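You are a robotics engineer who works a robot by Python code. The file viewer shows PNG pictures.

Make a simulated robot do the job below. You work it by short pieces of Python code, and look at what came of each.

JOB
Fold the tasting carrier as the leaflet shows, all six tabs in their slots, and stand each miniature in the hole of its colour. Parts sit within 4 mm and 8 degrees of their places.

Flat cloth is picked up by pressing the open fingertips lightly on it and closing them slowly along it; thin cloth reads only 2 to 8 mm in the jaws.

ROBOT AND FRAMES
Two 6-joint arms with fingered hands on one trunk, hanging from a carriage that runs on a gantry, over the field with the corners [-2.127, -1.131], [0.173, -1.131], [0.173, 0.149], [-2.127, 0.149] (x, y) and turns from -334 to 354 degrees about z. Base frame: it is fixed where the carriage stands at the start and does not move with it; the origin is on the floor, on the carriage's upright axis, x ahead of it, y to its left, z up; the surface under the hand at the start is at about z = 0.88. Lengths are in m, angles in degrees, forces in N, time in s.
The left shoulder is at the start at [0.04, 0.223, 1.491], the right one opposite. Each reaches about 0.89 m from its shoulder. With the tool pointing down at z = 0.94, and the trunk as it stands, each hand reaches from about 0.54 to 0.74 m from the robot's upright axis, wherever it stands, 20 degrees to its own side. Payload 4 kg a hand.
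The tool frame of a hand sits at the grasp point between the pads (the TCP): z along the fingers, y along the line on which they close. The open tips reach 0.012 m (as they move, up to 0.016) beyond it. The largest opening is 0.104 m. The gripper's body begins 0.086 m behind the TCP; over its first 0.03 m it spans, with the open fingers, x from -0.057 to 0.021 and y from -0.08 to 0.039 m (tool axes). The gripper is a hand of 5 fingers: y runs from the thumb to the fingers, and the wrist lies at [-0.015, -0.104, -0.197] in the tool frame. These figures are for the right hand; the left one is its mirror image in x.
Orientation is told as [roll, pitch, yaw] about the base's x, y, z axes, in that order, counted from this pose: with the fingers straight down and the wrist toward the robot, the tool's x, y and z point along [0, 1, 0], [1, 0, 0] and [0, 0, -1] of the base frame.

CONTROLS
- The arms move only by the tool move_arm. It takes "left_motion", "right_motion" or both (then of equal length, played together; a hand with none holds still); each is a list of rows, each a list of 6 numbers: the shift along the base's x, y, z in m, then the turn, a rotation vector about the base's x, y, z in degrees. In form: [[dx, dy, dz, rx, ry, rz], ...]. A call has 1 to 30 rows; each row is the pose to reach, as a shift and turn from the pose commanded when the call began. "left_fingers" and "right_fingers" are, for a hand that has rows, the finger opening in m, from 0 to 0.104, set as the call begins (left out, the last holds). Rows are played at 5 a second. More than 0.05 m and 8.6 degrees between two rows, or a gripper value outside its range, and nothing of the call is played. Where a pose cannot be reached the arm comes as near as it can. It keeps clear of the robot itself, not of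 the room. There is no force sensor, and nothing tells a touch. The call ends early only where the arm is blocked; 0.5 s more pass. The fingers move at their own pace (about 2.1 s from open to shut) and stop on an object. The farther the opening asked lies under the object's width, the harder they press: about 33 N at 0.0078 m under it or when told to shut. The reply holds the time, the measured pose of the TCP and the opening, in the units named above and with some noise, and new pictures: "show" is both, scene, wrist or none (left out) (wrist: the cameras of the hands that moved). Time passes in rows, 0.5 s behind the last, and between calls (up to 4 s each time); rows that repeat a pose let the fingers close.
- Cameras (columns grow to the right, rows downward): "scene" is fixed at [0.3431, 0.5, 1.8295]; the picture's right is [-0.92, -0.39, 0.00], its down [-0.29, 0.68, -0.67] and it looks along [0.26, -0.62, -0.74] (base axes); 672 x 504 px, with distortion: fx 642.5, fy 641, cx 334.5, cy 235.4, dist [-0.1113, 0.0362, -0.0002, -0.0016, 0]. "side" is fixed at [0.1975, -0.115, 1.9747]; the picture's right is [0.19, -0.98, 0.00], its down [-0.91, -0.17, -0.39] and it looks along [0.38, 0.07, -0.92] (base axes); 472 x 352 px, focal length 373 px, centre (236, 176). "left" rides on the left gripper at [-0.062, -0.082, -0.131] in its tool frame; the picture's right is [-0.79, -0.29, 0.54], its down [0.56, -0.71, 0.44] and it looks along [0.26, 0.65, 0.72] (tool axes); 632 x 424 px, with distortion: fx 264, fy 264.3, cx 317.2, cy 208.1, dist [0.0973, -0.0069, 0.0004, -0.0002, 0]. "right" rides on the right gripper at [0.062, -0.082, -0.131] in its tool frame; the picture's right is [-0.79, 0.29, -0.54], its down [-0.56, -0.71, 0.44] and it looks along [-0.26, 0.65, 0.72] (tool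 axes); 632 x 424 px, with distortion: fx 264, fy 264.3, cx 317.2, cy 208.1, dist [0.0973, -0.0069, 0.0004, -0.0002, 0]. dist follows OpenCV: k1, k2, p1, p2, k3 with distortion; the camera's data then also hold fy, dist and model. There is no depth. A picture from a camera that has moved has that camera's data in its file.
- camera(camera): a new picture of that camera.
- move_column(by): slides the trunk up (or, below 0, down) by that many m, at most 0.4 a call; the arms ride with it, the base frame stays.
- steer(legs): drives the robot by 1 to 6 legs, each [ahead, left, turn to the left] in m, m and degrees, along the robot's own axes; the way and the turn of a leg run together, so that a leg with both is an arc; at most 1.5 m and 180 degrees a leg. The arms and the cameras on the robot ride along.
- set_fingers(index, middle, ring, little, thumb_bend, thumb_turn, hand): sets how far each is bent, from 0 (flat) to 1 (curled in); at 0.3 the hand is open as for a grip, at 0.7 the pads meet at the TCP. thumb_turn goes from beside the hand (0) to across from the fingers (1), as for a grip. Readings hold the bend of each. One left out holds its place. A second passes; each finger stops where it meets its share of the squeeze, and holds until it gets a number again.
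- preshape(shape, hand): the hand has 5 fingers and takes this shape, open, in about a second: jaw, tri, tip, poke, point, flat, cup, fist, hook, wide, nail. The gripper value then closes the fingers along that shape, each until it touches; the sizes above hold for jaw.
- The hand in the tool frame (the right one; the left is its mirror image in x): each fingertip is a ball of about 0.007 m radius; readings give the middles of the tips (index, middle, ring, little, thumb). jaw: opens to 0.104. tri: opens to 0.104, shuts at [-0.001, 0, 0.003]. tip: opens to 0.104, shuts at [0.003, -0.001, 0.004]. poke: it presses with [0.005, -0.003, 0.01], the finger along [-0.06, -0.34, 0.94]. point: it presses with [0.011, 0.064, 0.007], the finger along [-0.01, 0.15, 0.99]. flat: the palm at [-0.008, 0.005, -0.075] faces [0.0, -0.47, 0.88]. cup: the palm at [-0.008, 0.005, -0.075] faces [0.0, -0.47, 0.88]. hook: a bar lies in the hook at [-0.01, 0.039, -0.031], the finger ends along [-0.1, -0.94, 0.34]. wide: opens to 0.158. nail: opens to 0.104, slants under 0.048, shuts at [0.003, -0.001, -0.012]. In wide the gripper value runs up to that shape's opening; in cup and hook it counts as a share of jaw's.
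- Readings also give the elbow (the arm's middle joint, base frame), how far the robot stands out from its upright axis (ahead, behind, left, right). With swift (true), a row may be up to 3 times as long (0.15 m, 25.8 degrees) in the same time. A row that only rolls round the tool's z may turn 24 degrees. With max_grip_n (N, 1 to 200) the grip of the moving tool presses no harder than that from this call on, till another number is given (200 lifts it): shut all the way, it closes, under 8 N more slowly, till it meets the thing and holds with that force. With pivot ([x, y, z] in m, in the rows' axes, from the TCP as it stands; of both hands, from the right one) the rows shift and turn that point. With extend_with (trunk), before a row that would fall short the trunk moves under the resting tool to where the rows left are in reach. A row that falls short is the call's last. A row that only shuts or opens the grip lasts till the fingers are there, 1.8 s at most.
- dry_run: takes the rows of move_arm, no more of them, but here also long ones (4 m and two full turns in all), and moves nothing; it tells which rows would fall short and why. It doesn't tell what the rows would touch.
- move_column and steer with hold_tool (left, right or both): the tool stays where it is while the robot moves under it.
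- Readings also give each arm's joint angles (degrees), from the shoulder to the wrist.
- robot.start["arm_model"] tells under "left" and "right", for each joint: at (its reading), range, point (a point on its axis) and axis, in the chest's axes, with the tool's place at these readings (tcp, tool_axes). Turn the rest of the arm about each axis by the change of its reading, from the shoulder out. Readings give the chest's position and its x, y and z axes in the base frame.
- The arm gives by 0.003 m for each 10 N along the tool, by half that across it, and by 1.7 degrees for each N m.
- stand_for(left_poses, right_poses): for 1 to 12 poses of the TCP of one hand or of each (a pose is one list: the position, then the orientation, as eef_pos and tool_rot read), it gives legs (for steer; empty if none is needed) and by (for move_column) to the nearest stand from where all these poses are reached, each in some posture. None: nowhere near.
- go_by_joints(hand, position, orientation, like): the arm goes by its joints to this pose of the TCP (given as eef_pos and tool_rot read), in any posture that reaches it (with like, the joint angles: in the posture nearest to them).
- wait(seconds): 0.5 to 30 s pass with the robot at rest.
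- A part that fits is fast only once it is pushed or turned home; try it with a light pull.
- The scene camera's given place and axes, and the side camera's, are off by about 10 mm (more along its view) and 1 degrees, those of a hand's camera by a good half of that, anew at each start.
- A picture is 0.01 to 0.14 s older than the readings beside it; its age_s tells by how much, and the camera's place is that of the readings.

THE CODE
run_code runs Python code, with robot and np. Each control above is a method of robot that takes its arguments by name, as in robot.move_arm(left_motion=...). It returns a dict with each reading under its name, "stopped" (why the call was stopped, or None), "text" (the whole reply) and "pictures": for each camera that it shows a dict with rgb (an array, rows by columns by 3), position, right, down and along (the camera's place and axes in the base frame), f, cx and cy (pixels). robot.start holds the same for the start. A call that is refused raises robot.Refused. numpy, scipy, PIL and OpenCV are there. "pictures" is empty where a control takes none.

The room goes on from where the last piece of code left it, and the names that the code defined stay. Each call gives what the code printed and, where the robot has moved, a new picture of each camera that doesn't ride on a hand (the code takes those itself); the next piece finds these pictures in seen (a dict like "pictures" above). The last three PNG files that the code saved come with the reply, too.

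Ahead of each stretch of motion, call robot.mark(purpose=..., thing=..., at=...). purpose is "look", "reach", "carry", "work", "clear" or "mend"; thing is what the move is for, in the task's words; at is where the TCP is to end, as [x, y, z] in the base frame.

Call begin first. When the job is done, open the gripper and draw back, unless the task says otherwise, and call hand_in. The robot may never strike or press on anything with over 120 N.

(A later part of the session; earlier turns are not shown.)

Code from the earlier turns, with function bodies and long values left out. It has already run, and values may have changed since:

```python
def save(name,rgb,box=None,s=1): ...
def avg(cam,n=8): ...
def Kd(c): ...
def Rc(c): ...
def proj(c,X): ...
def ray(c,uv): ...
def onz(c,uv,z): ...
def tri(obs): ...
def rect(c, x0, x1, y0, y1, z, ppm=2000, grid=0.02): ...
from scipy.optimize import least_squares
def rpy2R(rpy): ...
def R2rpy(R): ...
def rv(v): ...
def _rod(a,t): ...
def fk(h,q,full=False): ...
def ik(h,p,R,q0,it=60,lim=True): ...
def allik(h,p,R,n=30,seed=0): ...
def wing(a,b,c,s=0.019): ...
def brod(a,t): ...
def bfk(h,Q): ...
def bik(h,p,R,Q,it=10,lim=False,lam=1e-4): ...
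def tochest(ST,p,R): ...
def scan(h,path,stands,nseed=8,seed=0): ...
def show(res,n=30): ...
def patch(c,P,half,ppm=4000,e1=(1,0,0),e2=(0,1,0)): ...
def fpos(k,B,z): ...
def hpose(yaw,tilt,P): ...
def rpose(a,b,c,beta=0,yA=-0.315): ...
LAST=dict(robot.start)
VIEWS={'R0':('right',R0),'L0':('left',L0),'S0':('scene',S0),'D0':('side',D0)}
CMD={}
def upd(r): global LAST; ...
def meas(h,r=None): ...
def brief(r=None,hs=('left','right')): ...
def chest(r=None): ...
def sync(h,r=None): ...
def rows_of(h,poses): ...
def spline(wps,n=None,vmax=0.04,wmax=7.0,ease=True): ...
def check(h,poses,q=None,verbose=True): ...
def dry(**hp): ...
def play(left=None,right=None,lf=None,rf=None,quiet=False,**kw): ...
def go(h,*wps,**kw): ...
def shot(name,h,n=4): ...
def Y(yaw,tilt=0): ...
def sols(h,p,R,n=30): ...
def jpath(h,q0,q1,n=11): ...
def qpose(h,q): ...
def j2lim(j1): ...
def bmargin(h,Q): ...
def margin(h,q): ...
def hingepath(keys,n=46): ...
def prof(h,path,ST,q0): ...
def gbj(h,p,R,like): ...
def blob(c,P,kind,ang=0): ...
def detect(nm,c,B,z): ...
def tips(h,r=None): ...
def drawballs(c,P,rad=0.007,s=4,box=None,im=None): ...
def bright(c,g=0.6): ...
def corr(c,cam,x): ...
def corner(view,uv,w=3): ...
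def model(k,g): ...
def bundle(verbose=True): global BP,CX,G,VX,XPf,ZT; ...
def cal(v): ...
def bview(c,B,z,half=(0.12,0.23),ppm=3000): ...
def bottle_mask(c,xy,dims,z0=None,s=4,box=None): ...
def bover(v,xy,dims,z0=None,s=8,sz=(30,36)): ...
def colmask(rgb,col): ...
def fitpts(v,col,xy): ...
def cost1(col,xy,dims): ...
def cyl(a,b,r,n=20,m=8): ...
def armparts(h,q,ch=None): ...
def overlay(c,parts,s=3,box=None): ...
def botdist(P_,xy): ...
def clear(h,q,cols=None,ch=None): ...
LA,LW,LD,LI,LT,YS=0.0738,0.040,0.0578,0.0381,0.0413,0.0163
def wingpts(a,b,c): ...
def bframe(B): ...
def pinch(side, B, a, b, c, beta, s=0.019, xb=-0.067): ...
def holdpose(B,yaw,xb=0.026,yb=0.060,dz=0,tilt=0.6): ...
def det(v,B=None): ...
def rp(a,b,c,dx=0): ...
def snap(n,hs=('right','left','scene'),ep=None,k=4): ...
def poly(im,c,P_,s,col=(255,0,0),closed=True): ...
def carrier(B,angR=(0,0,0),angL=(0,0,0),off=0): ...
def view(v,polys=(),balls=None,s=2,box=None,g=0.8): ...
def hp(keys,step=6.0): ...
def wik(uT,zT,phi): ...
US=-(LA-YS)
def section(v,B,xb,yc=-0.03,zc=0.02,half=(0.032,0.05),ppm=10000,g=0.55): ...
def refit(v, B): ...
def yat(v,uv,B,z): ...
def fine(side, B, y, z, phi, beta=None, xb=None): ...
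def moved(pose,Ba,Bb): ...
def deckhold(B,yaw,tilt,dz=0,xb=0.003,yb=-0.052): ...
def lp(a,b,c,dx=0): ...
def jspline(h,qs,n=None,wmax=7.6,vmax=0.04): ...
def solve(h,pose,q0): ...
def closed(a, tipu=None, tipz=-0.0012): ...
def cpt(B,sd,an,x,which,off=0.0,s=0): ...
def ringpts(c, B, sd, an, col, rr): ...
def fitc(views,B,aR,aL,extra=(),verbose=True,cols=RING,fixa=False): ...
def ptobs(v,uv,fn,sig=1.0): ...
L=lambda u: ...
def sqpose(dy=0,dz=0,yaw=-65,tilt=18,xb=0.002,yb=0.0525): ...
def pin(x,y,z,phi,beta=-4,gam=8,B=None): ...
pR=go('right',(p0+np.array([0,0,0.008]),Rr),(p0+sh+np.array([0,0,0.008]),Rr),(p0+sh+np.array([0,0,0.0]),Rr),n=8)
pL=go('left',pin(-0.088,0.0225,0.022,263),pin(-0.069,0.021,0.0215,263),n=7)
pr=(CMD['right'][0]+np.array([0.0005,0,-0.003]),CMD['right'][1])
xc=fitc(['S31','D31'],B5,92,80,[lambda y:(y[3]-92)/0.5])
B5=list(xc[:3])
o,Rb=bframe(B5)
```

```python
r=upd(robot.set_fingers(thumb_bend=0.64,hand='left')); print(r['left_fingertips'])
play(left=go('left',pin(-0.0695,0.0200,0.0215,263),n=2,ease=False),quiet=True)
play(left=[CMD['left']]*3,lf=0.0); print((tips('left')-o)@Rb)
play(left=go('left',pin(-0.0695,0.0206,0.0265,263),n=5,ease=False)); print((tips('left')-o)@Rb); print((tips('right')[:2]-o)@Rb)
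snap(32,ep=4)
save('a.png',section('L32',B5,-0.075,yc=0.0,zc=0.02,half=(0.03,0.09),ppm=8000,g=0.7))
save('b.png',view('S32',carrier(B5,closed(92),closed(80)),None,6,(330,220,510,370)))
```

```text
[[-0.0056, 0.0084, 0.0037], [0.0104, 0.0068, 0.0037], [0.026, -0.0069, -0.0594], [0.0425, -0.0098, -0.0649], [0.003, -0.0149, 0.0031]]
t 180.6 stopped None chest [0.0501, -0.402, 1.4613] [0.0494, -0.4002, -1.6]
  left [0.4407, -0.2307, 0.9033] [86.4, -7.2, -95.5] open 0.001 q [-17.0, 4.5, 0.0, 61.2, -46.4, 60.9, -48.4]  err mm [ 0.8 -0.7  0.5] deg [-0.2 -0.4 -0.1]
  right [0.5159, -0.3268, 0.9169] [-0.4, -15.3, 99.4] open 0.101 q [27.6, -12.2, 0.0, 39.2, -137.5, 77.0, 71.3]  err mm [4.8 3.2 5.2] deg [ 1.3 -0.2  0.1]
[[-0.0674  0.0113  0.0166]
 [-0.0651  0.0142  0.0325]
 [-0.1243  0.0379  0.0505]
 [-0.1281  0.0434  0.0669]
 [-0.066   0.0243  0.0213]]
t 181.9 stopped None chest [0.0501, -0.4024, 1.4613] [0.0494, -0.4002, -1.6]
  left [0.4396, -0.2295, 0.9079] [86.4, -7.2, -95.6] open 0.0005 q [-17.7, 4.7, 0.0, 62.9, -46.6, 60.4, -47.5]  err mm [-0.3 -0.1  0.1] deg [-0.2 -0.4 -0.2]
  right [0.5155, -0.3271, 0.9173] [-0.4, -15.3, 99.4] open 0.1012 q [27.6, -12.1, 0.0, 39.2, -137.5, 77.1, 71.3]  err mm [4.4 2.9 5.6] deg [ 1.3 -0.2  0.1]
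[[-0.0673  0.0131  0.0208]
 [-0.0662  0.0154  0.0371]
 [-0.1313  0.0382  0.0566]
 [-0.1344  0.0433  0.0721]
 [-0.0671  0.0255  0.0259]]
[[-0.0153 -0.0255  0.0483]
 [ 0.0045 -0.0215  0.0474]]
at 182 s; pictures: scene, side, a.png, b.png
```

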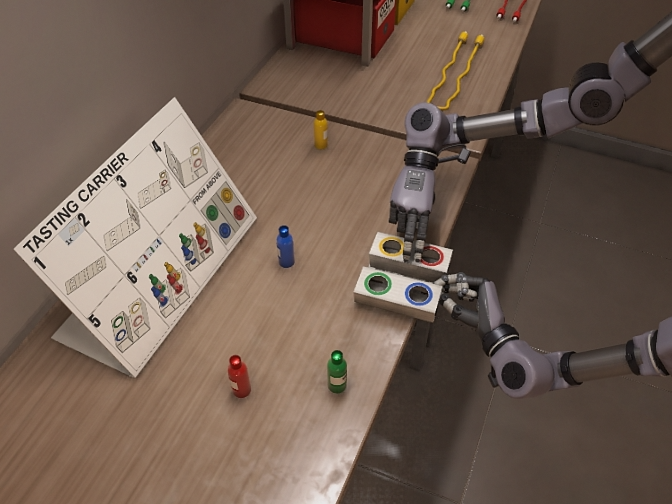

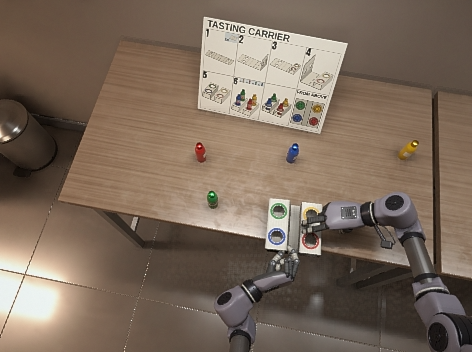

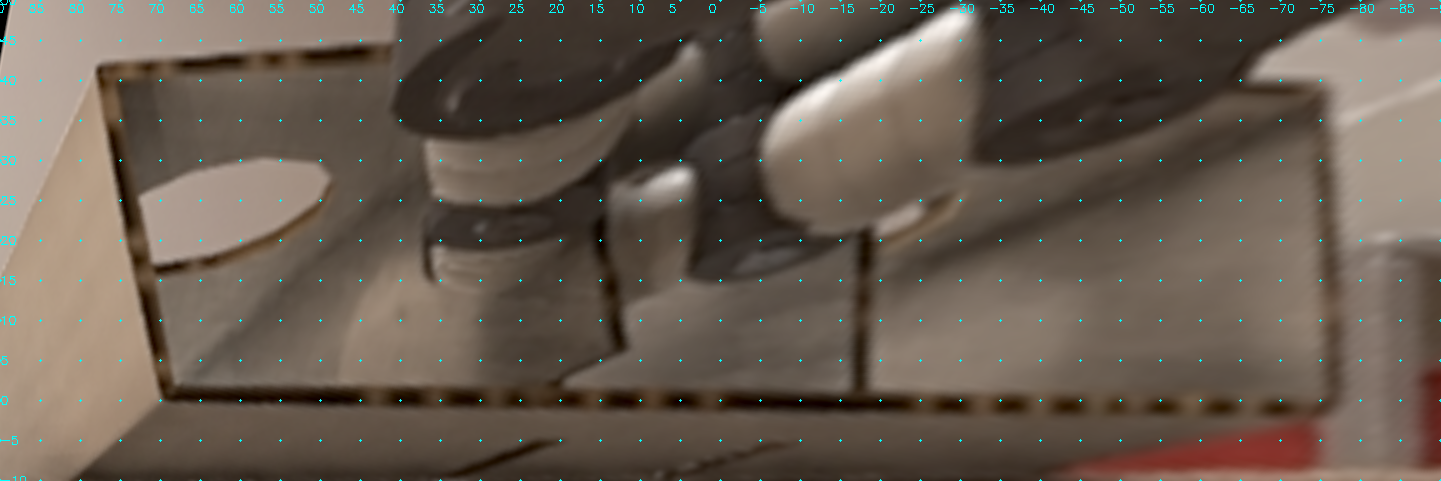

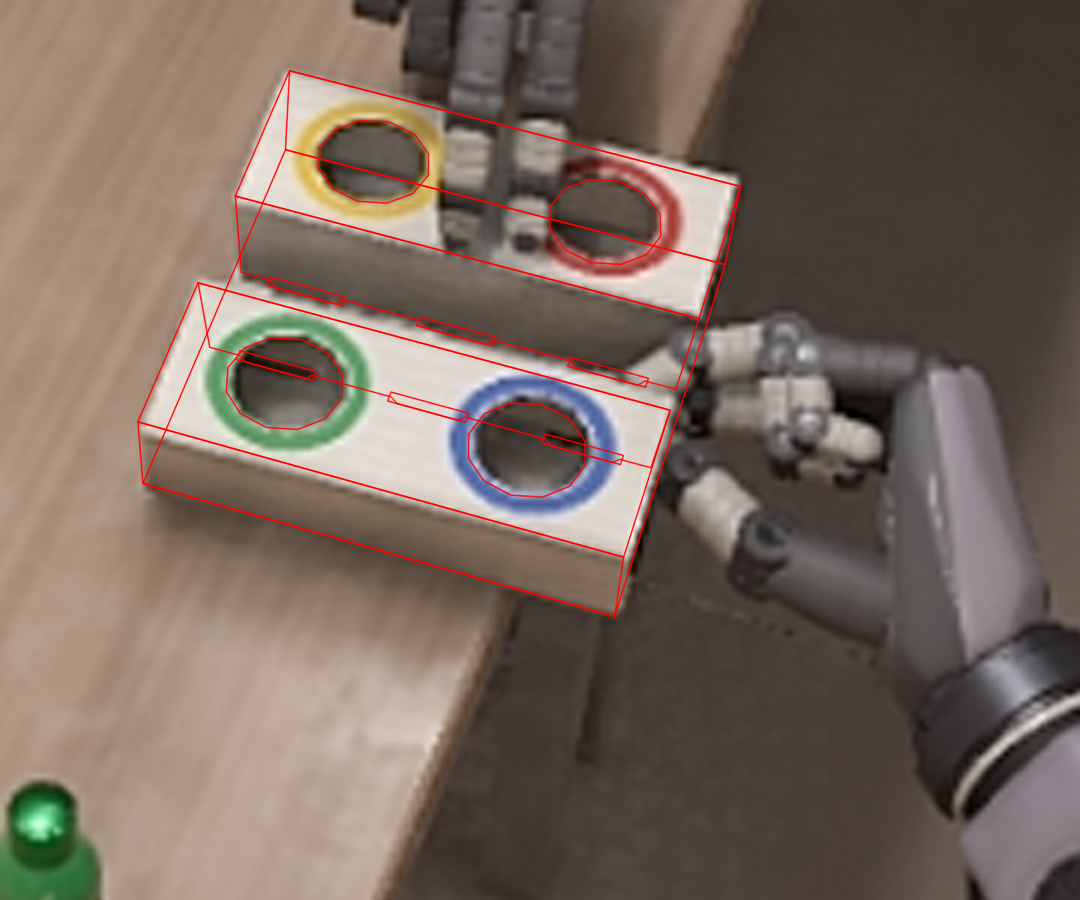

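```python
pL=go('left',pin(-0.0695,0.0190,0.0272,270,0,14),pin(-0.0697,0.0174,0.0268,277.5,2,18),n=7); check('left',pL); r=dry(left=pL)
if 'short' not in r['text']:
    play(left=pL); print((tips('left')-o)@Rb,LAST['left_fingertips'])
    snap(33,ep=4); VIEWS['D33']=('side',avg('side',6))
    save('a.png',section('L33',B5,-0.075,yc=0.0,zc=0.02,half=(0.03,0.09),ppm=8000,g=0.7))
    save('b.png',view('S33',carrier(B5,closed(92),wik(US,0.003,270)),None,6,(330,220,510,370)))
    save('c.png',view('R33',[],None,8,(220,70,370,190),0.6))
```

```text
left n 7 min margin [ 48.  16.  59. 108.  51. 116.] max step 1.8 err 0.0 end [-15.   8.   0.  61. -56.  64. -56.]
dry: every row is in reach
left fingertips at the last pose, as now bent (base frame): [[0.443, -0.24, 0.902], [0.441, -0.241, 0.918], [0.377, -0.214, 0.934], [0.372, -0.212, 0.95], [0.443, -0.229, 0.909]]
t 183.8 stopped None chest [0.0499, -0.402, 1.4613] [0.0494, -0.4002, -1.6]
  left [0.44, -0.2328, 0.9095] [91.9, 7.2, -105.3] open 0.0002 q [-15.5, 8.4, 0.0, 61.0, -55.6, 64.3, -55.5]  err mm [ 0.1 -0.2  1.4] deg [-0.3  0.2  0.1]
  right [0.5153, -0.3266, 0.9174] [-0.4, -15.3, 99.5] open 0.1007 q [27.6, -12.1, 0.0, 39.2, -137.5, 77.2, 71.3]  err mm [4.2 3.4 5.7] deg [ 1.3 -0.2  0.2]
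[[-0.0681  0.0086  0.021 ]
 [-0.0686  0.0113  0.0382]
 [-0.1312  0.0382  0.0534]
 [-0.1377  0.0408  0.0688]
 [-0.0663  0.0214  0.0281]] [[-0.0063, 0.0086, 0.0038], [0.0105, 0.004, 0.0031], [0.0271, -0.0042, -0.0642], [0.0425, -0.0066, -0.0707], [-0.0008, -0.005, 0.0018]]
at 184 s; pictures: scene, side, a.png, b.png, c.png
```

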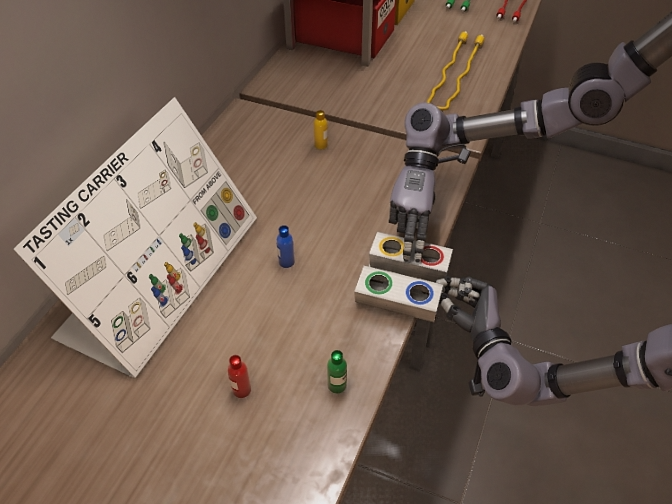

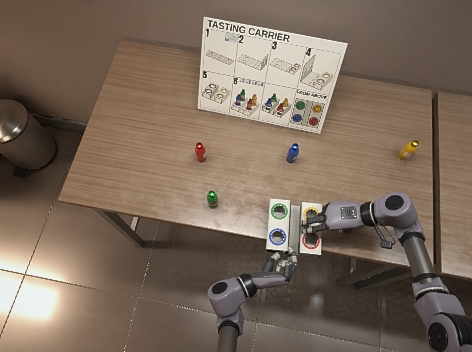

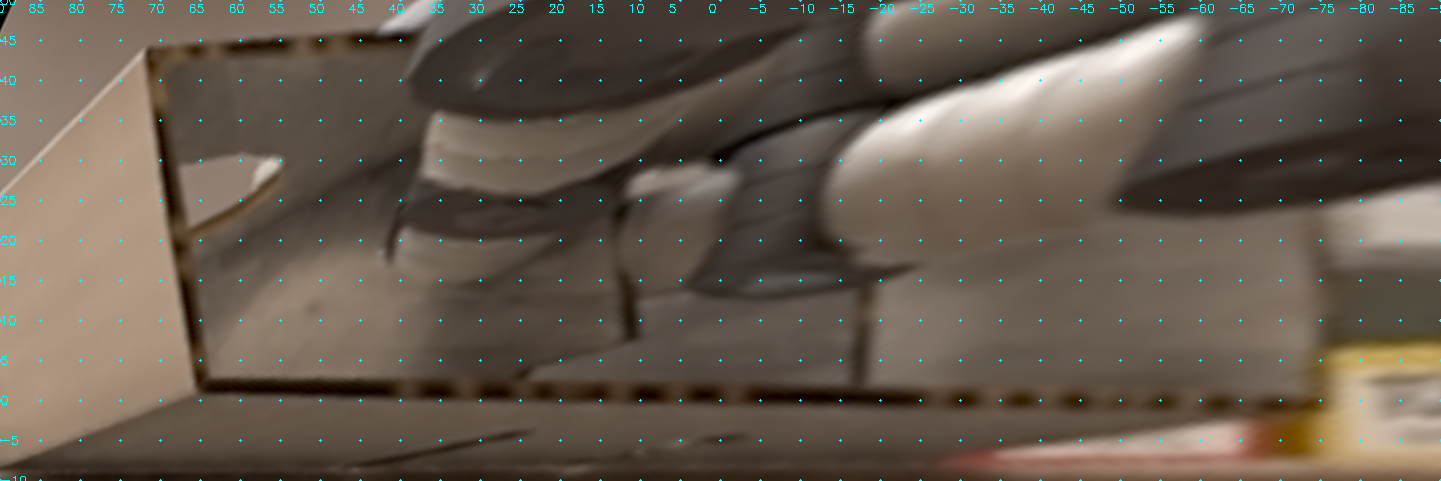

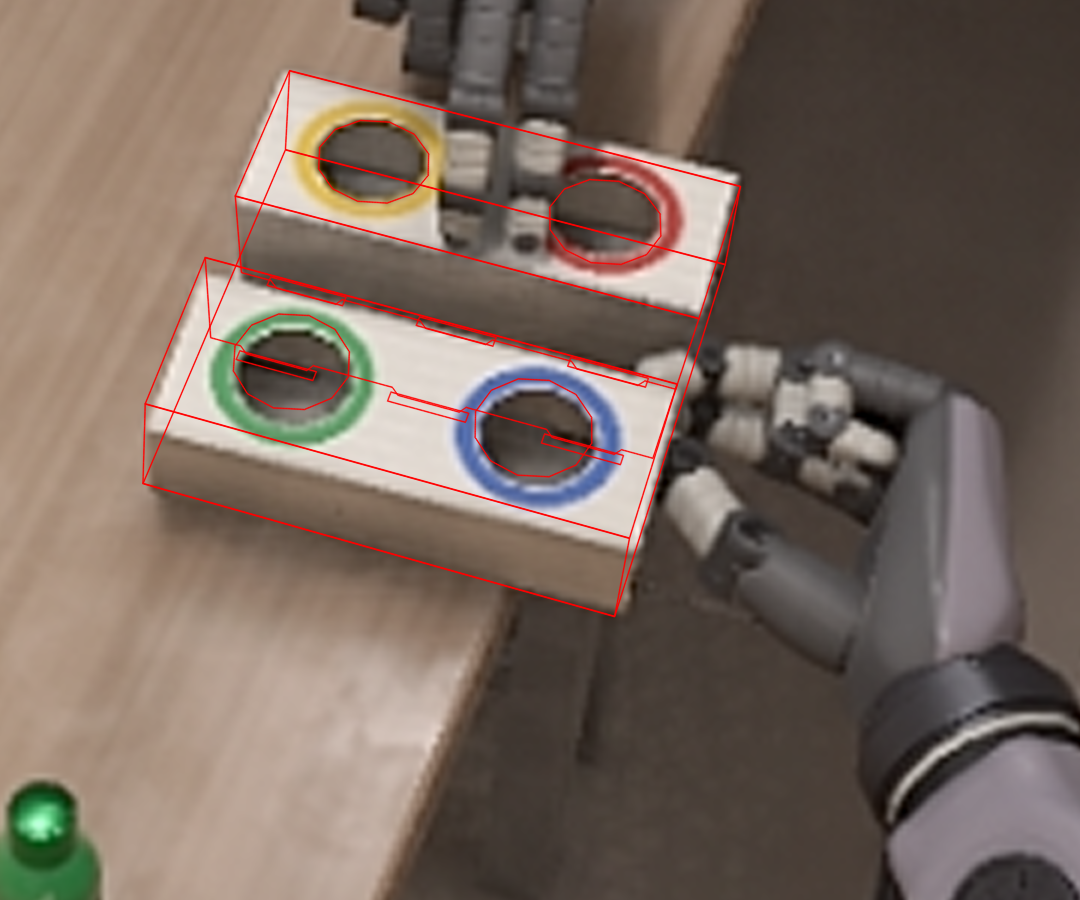

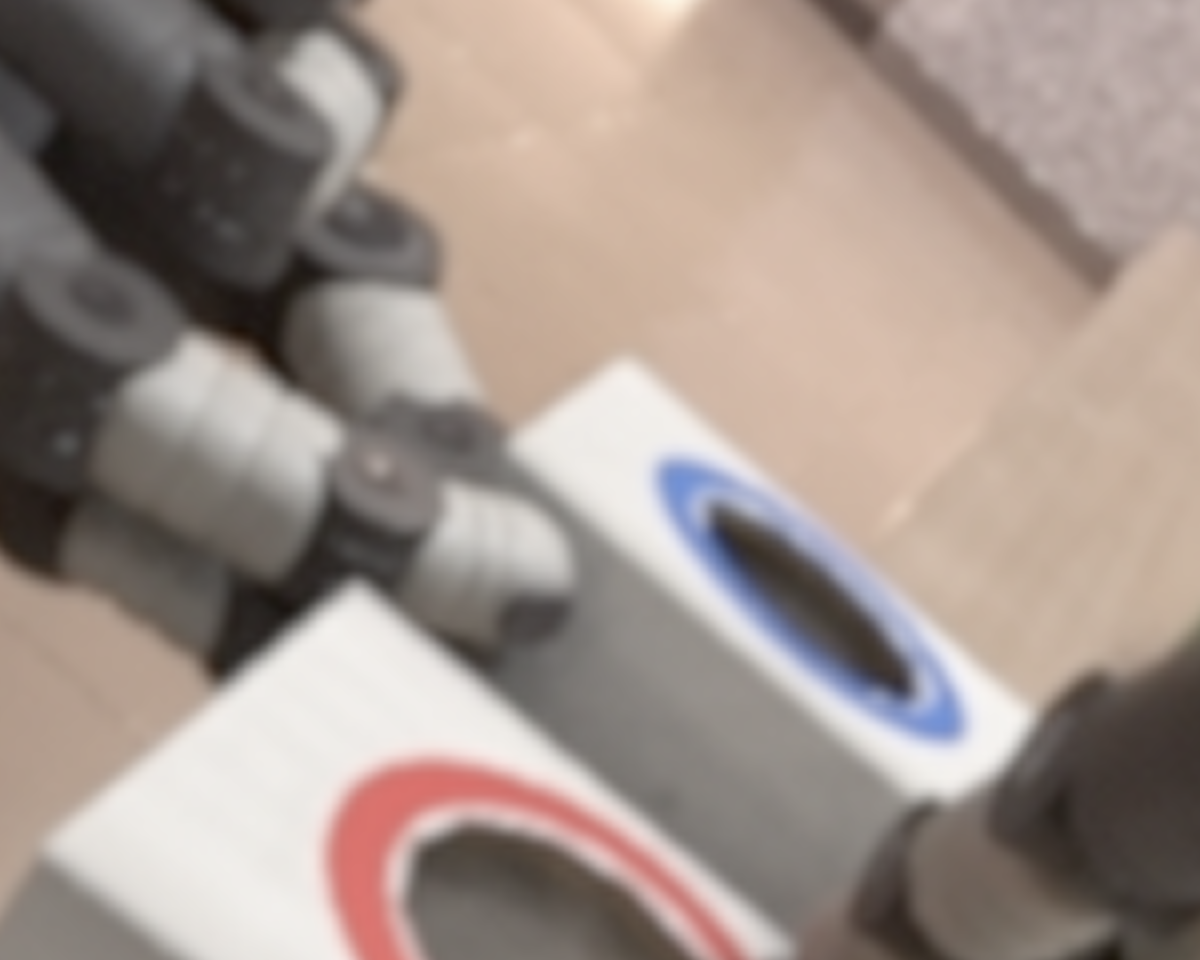

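```python
xr=fitc(['S33','D33'],B5,92,82,[lambda y:(y[3]-92)/0.2],cols=['yellow','red'])
def cam_pts(v,B,xb,pts):   # section coordinates (mm) -> pixels
    o,Rb=bframe(B); return [proj(cal(v),o+Rb@np.array([xb,y/1000,z/1000]))[0] for y,z in pts]
def rollpt(B,roll,P):
    o,Rb=bframe(B); piv=o+Rb@np.array([0,-LA,0]); return piv+Rb@rv([roll,0,0])@Rb.T@(P-piv)
def fitsec(v,Bsec,pts,Bp,x0=(82,94,86),ringv=()):
    # pts: dict name-> section (y,z); returns base pose, roll, left hinge angles
    uv=dict(zip(pts,cam_pts(v,Bsec,-0.075,list(pts.values())))); c=cal(v)
    def P(y,k):
        B=y[:3];an=y[4:7]
        X={'AL':lambda:cpt(B,1,an,-.075,'A'),'BL':lambda:cpt(B,1,an,-.075,'B'),'AR':lambda:cpt(B,-1,closed(92),-.075,'A'),
           'IR':lambda:cpt(B,-1,closed(92),-.072,'I',s=LI),'IL':lambda:cpt(B,1,an,-.072,'I',s=LI)}[k]()
        return rollpt(B,y[3],X)
    def f(y,rep=False):
        c2=corr(c,'left',y[7:13]); r=[(proj(c2,P(y,k))[0]-uv[k])/0.6 for k in uv]
        if rep: print(dict(zip(uv,np.round(r,1).tolist())))
        out=list(np.ravel(r))+list((y[:3]-Bp)/[.0007,.0007,.4])+list(y[7:13]/np.array([.0012]*3+[.2]*3))+[y[3]/2]
        return np.array(out)
    s=least_squares(f,np.r_[Bp,0.5,x0,np.zeros(6)],x_scale=np.r_[.001,.001,np.ones(5),[.001]*3,[.1]*3]); y=s.x; f(y,True)
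    Bq,Cp,d=wingpts(*y[4:7]); T=Cp+LT*d
    print('B',y[:3],'roll',y[3].round(1),'abc',y[4:7].round(1),'phi',y[4:7].sum().round(1),'tip-slot mm',round((T.real-US)*1000,1),'tip z',round(T.imag*1000,1),'cam',y[7:10]); return y
y33=fitsec('L33',B5,{'AL':(65,1.9),'BL':(70.7,43),'AR':(-75,-0.9),'IR':(-17.4,2.0),'IL':(11.3,7.7)},xr[:3])
```

```text
S33 yellow 40 centre [ 0.5507 -0.2878] res mm [0.2 0.1]
   S33 red 32 centre [ 0.4751 -0.2937] res mm [0.2 0.3]
   D33 yellow 15 centre [ 0.5496 -0.2889] res mm [-1.  -0.9]
   D33 red 32 centre [ 0.4748 -0.2942] res mm [-0.1 -0.3]
fit [ 0.5093 -0.2476  4.5263 92.0008 82.      0.0246] R [92.  87.9 92.4] L [82.  97.8 82.8]
{'AL': [0.4, 0.1], 'BL': [-0.6, 0.1], 'AR': [-0.9, 0.4], 'IR': [1.2, -0.5], 'IL': [-0.0, 0.0]}
B [ 0.5093 -0.2481  4.7072] roll 0.2 abc [82.  92.3 84.8] phi 259.1 tip-slot mm -2.3 tip z 4.8 cam [ 0.0003  0.0005 -0.0014]
at 184 s; pictures: none, as the robot has not moved
```

```python
import inspect
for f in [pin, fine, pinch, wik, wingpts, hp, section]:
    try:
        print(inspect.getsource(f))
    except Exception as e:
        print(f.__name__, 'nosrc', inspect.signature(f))
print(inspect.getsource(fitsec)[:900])
snap(34,('left','right','scene'),k=4)
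VIEWS['D34']=('side',avg('side',6))
B33=list(y33[:3])
from PIL import Image
Image.fromarray(view('L34',carrier(B33,closed(92),tuple(y33[4:7])),s=2)).save('a.png')
Image.fromarray(view('S34',s=2)).save('b.png')
Image.fromarray(view('D34',s=3)).save('c.png')
```

```text
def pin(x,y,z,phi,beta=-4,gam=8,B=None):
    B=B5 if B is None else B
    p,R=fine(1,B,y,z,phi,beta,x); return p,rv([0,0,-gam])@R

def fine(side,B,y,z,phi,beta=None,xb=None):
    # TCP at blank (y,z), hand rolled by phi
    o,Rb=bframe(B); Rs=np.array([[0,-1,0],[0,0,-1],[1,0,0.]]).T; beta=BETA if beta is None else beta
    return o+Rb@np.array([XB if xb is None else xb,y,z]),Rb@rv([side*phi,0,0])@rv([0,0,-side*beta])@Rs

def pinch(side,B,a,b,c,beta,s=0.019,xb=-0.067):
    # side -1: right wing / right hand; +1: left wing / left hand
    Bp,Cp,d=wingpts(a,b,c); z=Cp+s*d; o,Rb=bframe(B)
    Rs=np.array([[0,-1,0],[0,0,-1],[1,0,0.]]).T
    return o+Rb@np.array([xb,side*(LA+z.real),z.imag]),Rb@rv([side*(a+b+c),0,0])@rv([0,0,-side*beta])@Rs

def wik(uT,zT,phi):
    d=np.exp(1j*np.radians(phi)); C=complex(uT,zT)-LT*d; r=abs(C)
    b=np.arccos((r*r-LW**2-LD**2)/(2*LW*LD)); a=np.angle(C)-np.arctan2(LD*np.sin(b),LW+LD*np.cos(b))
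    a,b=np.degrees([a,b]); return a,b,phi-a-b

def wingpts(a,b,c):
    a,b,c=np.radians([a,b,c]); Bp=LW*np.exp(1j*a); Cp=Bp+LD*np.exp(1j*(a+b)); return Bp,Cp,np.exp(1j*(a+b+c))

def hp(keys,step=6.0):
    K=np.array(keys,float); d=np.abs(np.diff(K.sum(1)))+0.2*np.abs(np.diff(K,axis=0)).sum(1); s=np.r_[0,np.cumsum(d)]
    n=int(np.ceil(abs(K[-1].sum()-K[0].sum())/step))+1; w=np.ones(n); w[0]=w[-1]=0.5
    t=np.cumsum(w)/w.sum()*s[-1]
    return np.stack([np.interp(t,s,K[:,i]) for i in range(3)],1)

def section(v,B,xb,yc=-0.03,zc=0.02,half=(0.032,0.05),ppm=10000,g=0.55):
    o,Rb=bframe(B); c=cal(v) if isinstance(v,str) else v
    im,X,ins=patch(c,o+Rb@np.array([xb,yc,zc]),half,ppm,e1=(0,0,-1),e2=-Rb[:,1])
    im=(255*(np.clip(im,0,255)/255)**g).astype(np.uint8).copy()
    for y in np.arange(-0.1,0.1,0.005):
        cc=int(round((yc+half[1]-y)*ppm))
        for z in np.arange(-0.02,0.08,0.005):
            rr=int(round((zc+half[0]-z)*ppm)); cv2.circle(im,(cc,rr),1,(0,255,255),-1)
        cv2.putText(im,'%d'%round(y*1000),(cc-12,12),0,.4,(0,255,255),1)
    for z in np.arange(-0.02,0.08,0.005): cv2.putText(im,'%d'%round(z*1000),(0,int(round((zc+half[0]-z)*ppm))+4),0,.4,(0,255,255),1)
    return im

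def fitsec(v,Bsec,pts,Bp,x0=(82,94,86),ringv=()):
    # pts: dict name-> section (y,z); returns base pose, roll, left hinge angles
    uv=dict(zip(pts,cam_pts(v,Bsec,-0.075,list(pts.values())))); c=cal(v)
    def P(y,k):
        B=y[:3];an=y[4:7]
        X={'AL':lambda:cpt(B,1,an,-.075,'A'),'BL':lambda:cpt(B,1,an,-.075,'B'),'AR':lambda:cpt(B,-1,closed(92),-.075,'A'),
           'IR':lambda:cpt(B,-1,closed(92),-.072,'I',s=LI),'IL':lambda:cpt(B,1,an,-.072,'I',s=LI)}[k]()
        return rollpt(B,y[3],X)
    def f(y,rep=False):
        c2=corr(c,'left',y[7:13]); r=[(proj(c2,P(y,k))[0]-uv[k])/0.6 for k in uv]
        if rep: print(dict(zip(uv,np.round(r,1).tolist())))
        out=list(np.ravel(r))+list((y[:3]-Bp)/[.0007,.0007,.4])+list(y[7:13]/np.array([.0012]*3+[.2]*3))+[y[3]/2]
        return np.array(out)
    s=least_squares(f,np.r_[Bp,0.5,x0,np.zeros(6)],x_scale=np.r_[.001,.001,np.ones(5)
at 184 s; pictures: a.png, b.png, c.png
```

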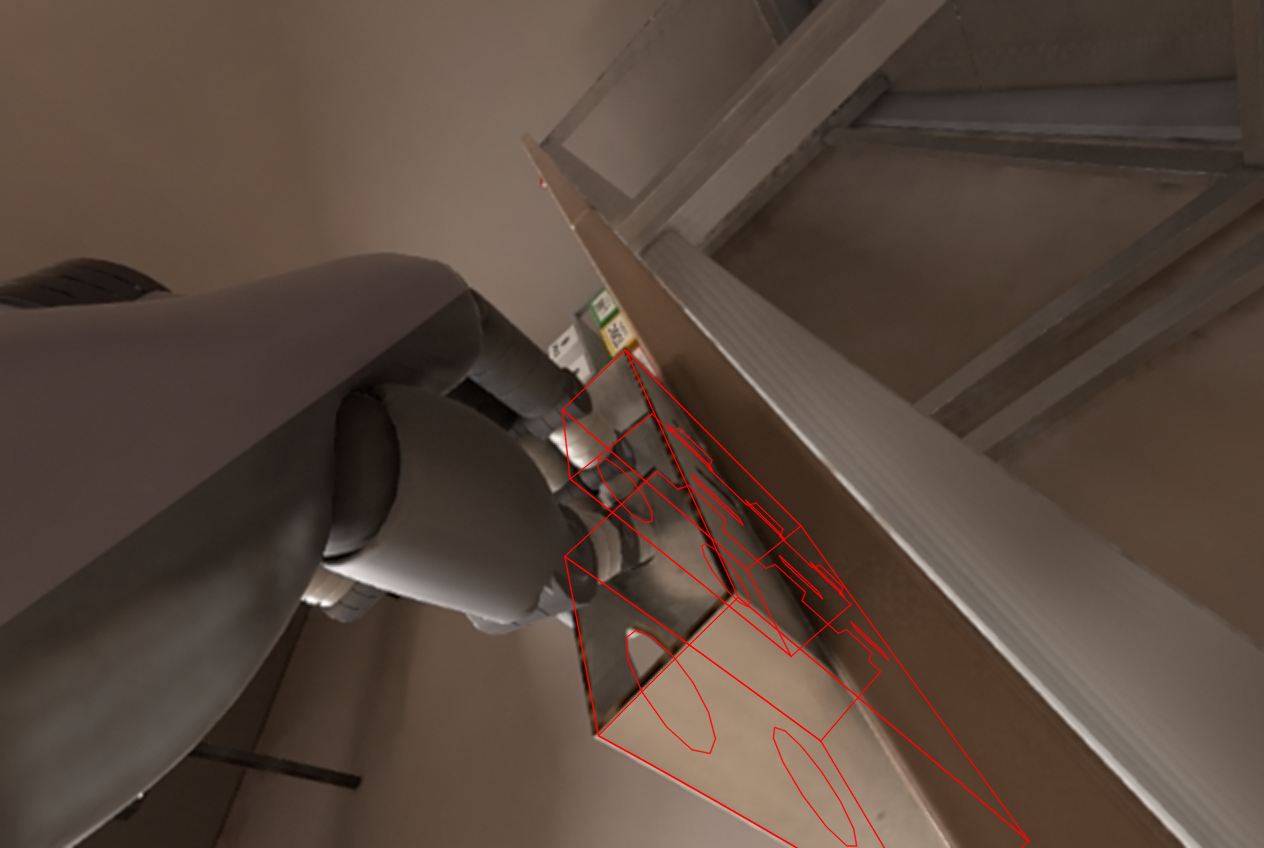

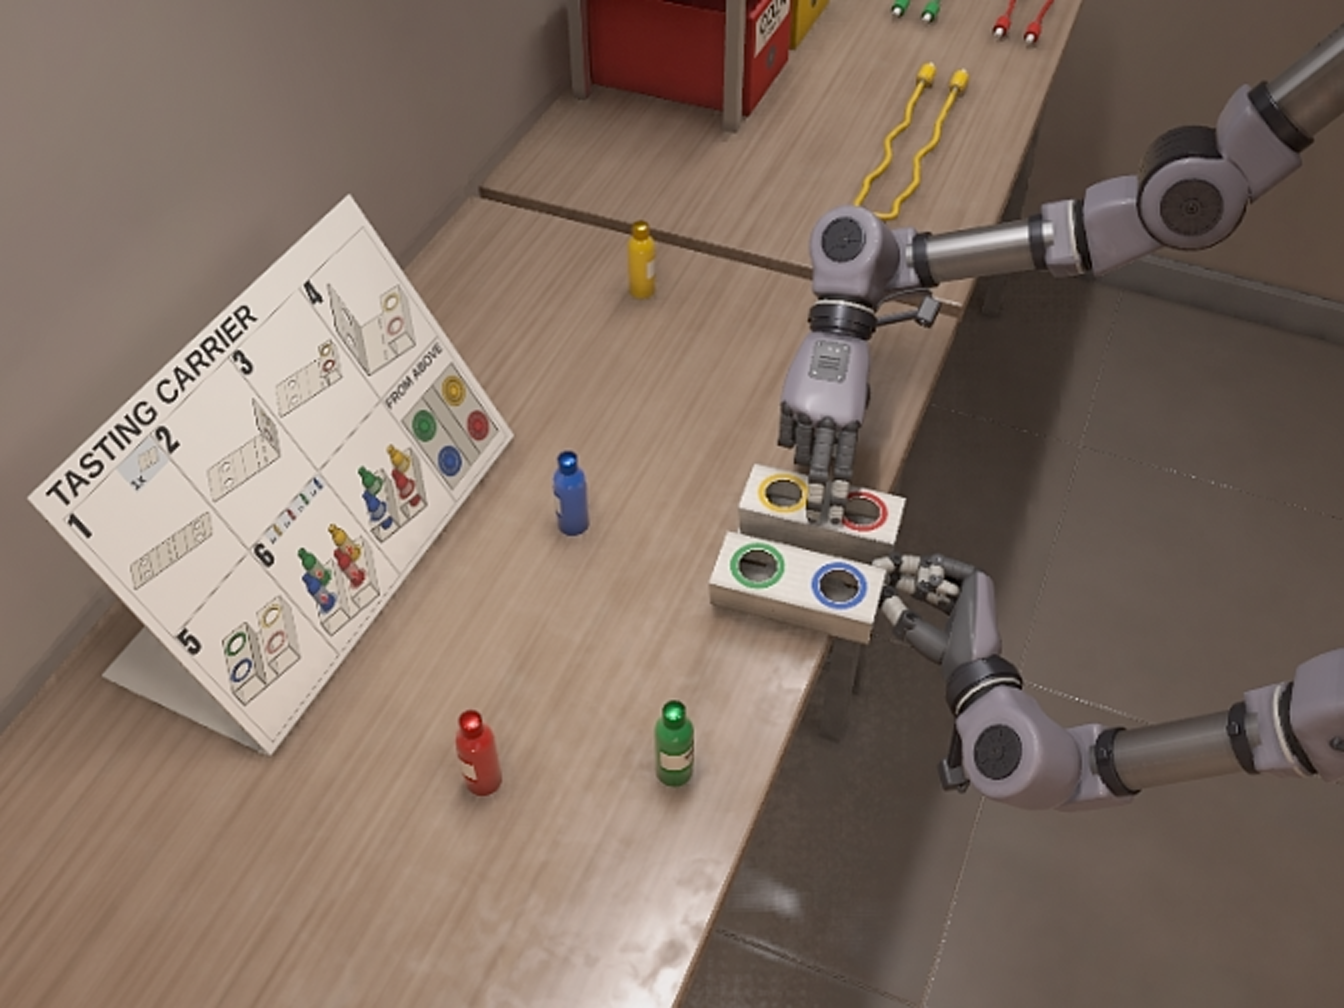

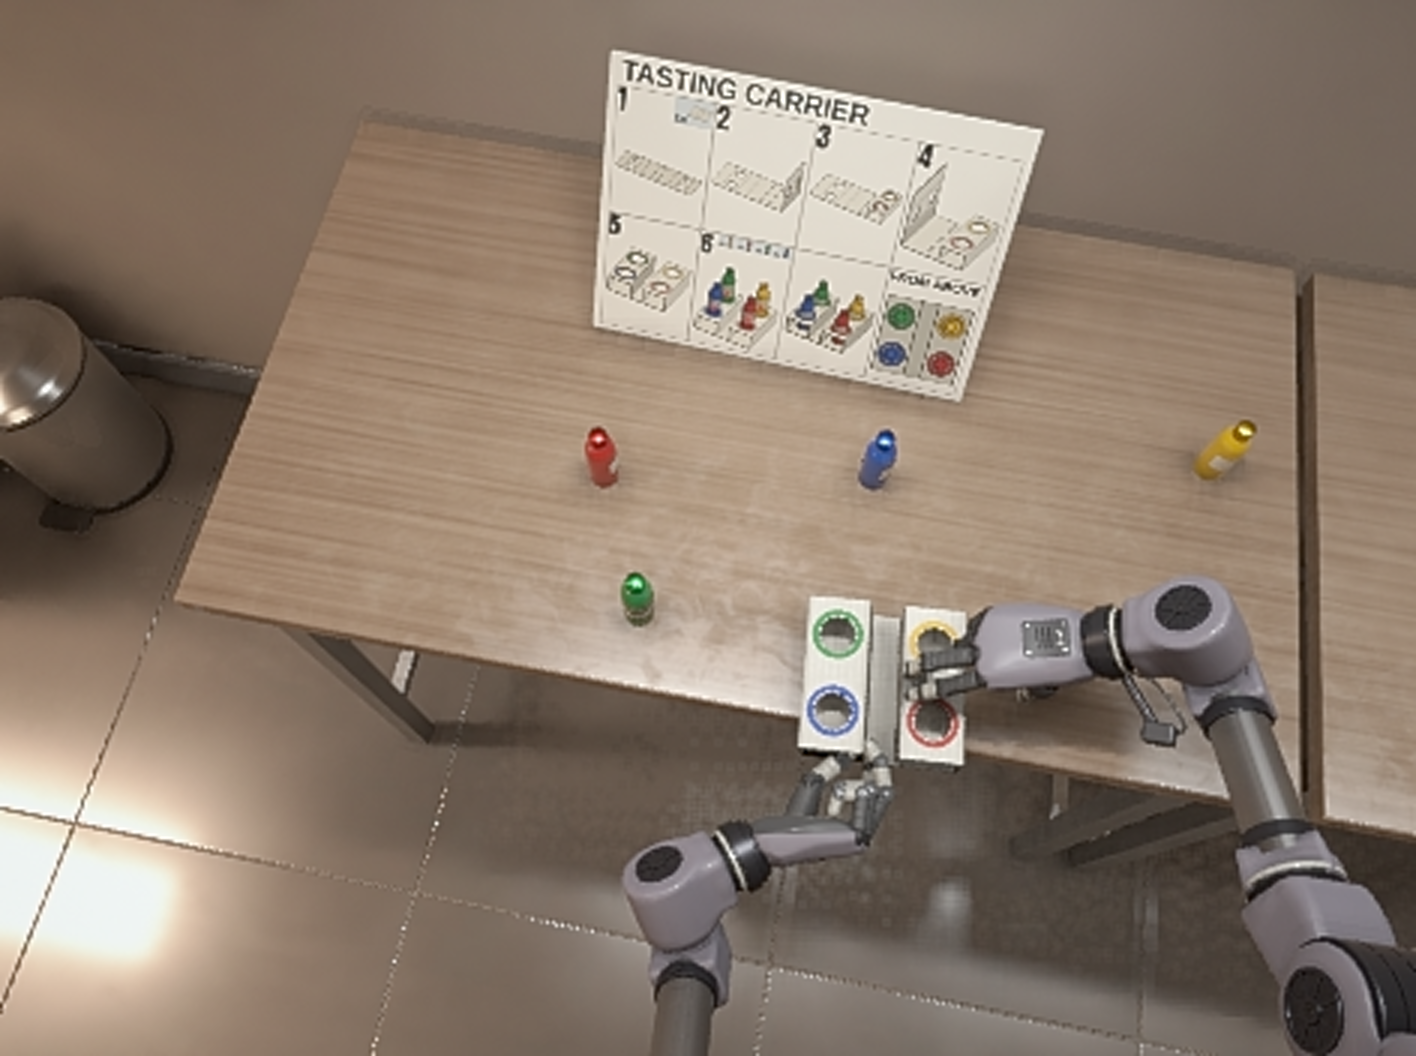

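```python
B6=list(y33[:3]); an0=y33[4:7].copy()
def wallf(B,an,s=0.019,xb=-0.066):
    Bp,Cp,d=wingpts(*an); z=Cp+s*d; o,Rb=bframe(B)
    return o+Rb@np.array([xb,LA+z.real,z.imag]),Rb@rv([sum(an),0,0])
pW,RW=wallf(B6,an0); prel=RW.T@(CMD['left'][0]-pW); Rrel=RW.T@CMD['left'][1]
print('rel',prel*1000); print(Rrel.round(3))
print('tips rel',[(RW.T@(t-pW)*1000).round(1) for t in tips('left')])
def wpose(an,dl=0,dg=0,B=None):
    # same grip on the wall; dl extra roll lead, dg change of the slant
    p,R=wallf(B6 if B is None else B,an); M=rv([dl,0,0])@rv([0,dg,0]); return p+R@M@prel,R@M@Rrel
for dg in (0,-8,8):
    K=[(an0,0),((74,80,85),-5),((62,66,86),-6),((70,69,93),0),((80,72,99),0),(wik(US,0.0075,270),-5),(wik(US,-0.0013,270),-10)]
    ps=[wpose(a,l,dg*(i in(1,2,3))) for i,(a,l) in enumerate(K)]
    Q=check('left',spline(ps,n=30)); print(dg,[np.round(p[1][:,2],2) for p in ps[:3]]); print(Q[::4].round(0))
print(wik(US,0.0075,270),closed(90))
print(robot.start['arm_model']['left'])
```

```text
rel [-1.9739 -0.6705  2.828 ]
[[-0.078 -0.34   0.937]
 [-0.952  0.304  0.032]
 [-0.296 -0.89  -0.348]]
tips rel [array([-0.7,  6.7, -4.8]), array([ -1.1, -10.7,  -5.4]), array([-62.6, -31.2,  20.4]), array([-69. , -46.8,  20.3]), array([ 1.6, -2.6,  6.4])]
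left n 30 min margin [ 48.  14.  13. 104.   3. 115.] max step 9.2 err 0.0 end [-15.   8.   0.  60. -56.  64. -57.]
0 [array([ 0.96, -0.27,  0.03]), array([ 0.96, -0.22,  0.18]), array([ 0.95, -0.11,  0.29])]
[[-15.   8.   0.  60. -55.  66. -56.]
 [-10.   7.   0.  49. -46.  79. -55.]
 [ -4.   5.   0.  36. -39.  94. -53.]
 [  4.   3.   0.  18. -32. 110. -49.]
 [ -3.   5.   0.  35. -36.  97. -50.]
 [-10.   7.   0.  50. -43.  82. -52.]
 [-16.   9.   0.  62. -52.  68. -53.]
 [-16.   8.   0.  62. -58.  62. -56.]]
left n 30 min margin [ 48.  13.  38. 104.  21. 115.] max step 4.4 err 0.0 end [-15.   8.   0.  60. -56.  64. -57.]
-8 [array([ 0.96, -0.27,  0.03]), array([ 0.99, -0.11,  0.1 ]), array([ 0.98, -0.05,  0.17])]
[[-15.   8.   0.  60. -55.  65. -56.]
 [-14.   5.   0.  55. -44.  72. -54.]
 [-11.   3.   0.  49. -35.  81. -49.]
 [ -7.   2.   0.  40. -27.  93. -42.]
 [-11.   3.   0.  49. -32.  84. -46.]
 [-14.   6.   0.  57. -41.  74. -51.]
 [-15.   9.   0.  61. -52.  68. -53.]
 [-16.   8.   0.  62. -58.  62. -56.]]
left n 30 min margin [ 48.  15.   0. 104.  -3. 108.] max step 13.4 err 0.028 end [-15.   8.   0.  60. -56.  64. -57.]
8 [array([ 0.96, -0.27,  0.03]), array([ 0.91, -0.33,  0.25]), array([ 0.9 , -0.18,  0.4 ])]
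[[-15.   8.   0.  59. -55.  66. -56.]
 [ -6.   8.   0.  43. -49.  85. -58.]
 [  6.   7.   0.  16. -46. 107. -61.]
 [  7.   4.   0.  15. -34. 118. -50.]
 [ 10.   6.   0.   9. -44. 114. -60.]
 [ -6.   8.   0.  43. -46.  89. -55.]
 [-15.   9.   0.  61. -52.  68. -53.]
 [-16.   8.   0.  62. -58.  62. -56.]]
(np.float64(90.53585709437952), np.float64(80.70509856059233), np.float64(98.75904434502813)) (90, np.float64(89.90195179416577), np.float64(90.51412655605611))
{'at': [27.1, 26.13, 0.0, 94.5, 25.85, -84.15, 1.99], 'range': [[-66.0, 170.0], [-23.0, 147.0], [0.0, 0.0], [2.0, 144.0], [-164.0, 164.0], [-115.0, 115.0], [-172.0, 172.0]], 'point': [[0.04, 0.1524, 0.0], [0.04, 0.223, 0.0], [0.0822, 0.2685, -0.0825], [0.2077, 0.3745, -0.2612], [0.3067, 0.3844, -0.2332], [0.4881, 0.4397, -0.1233], [0.5212, 0.4397, -0.1672]], 'axis': [[0.0, -1.0, 0.0], [0.8902, 0.0, 0.4556], [0.0, 0.0, 0.0], [0.2006, -0.8978, -0.392], [-0.8553, 0.0346, -0.5169], [-0.0277, -0.9994, -0.0209], [-0.6018, 0.0, 0.7986]], 'slides': [False, False, False, False, False, False, False], 'tcp': [0.5925, 0.4247, -0.3205], 'tool_axes': [[0.0, 1.0, 0.0], [1.0, 0.0, 0.0], [0.0, 0.0, -1.0]]}
at 184 s; pictures: none, as the robot has not moved
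```

```python
K=[((78,86,85),-2,-2),((70,76,85.5),-5,-5),((63,67,86),-6,-7)]
ps=go('left',*[wpose(a,l,g) for a,l,g in K],vmax=0.008,wmax=5)
check('left',ps)
robot.mark(purpose='mend',thing='left wing of the carrier',at=ps[-1][0].round(4).tolist())
play(left=ps)
snap(35,('left','scene'),k=4); VIEWS['D35']=('side',avg('side',6))
an=(63,67,86)
Image.fromarray(view('L35',carrier(B6,closed(92),an),s=2)).save('a.png')
Image.fromarray(view('S35',carrier(B6,closed(92),an),s=4,box=(320,200,540,400))).save('b.png')
Image.fromarray(view('D35',carrier(B6,closed(92),an),s=8,box=(230,180,350,290))).save('c.png')
pW,RW=wallf(B6,an);print('tips rel',[(RW.T@(t-pW)*1000).round(1) for t in tips('left')])
```

```text
left n 12 min margin [ 51.  13.  35. 110.  19. 116.] max step 3.2 err 0.0 end [ -5.   2.   0.  37. -27.  96. -42.]
t 186.8 stopped None chest [0.0499, -0.4023, 1.4613] [0.0493, -0.4002, -1.6]
  left [0.4383, -0.2143, 0.9497] [104.2, -40.8, -103.0] open 0.0002 q [-5.4, 1.6, 0.0, 37.5, -27.3, 95.6, -42.2]  err mm [ 0.4 -1.8  1.5] deg [-0.4 -0.1 -0. ]
  right [0.5152, -0.3269, 0.917] [-0.4, -15.2, 99.4] open 0.1014 q [27.7, -12.2, 0.0, 39.2, -137.6, 77.1, 71.3]  err mm [4.1 3.1 5.3] deg [ 1.2 -0.2  0.1]
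tips rel [array([ 0.4,  6.7, -7.6]), array([ 0.5, -8.3, -7.7]), array([-64.6, -27.6,  14.1]), array([-71. , -43.2,  14.9]), array([ 1.7, -1. ,  4.4])]
at 187 s; pictures: scene, side, a.png, b.png, c.png
```

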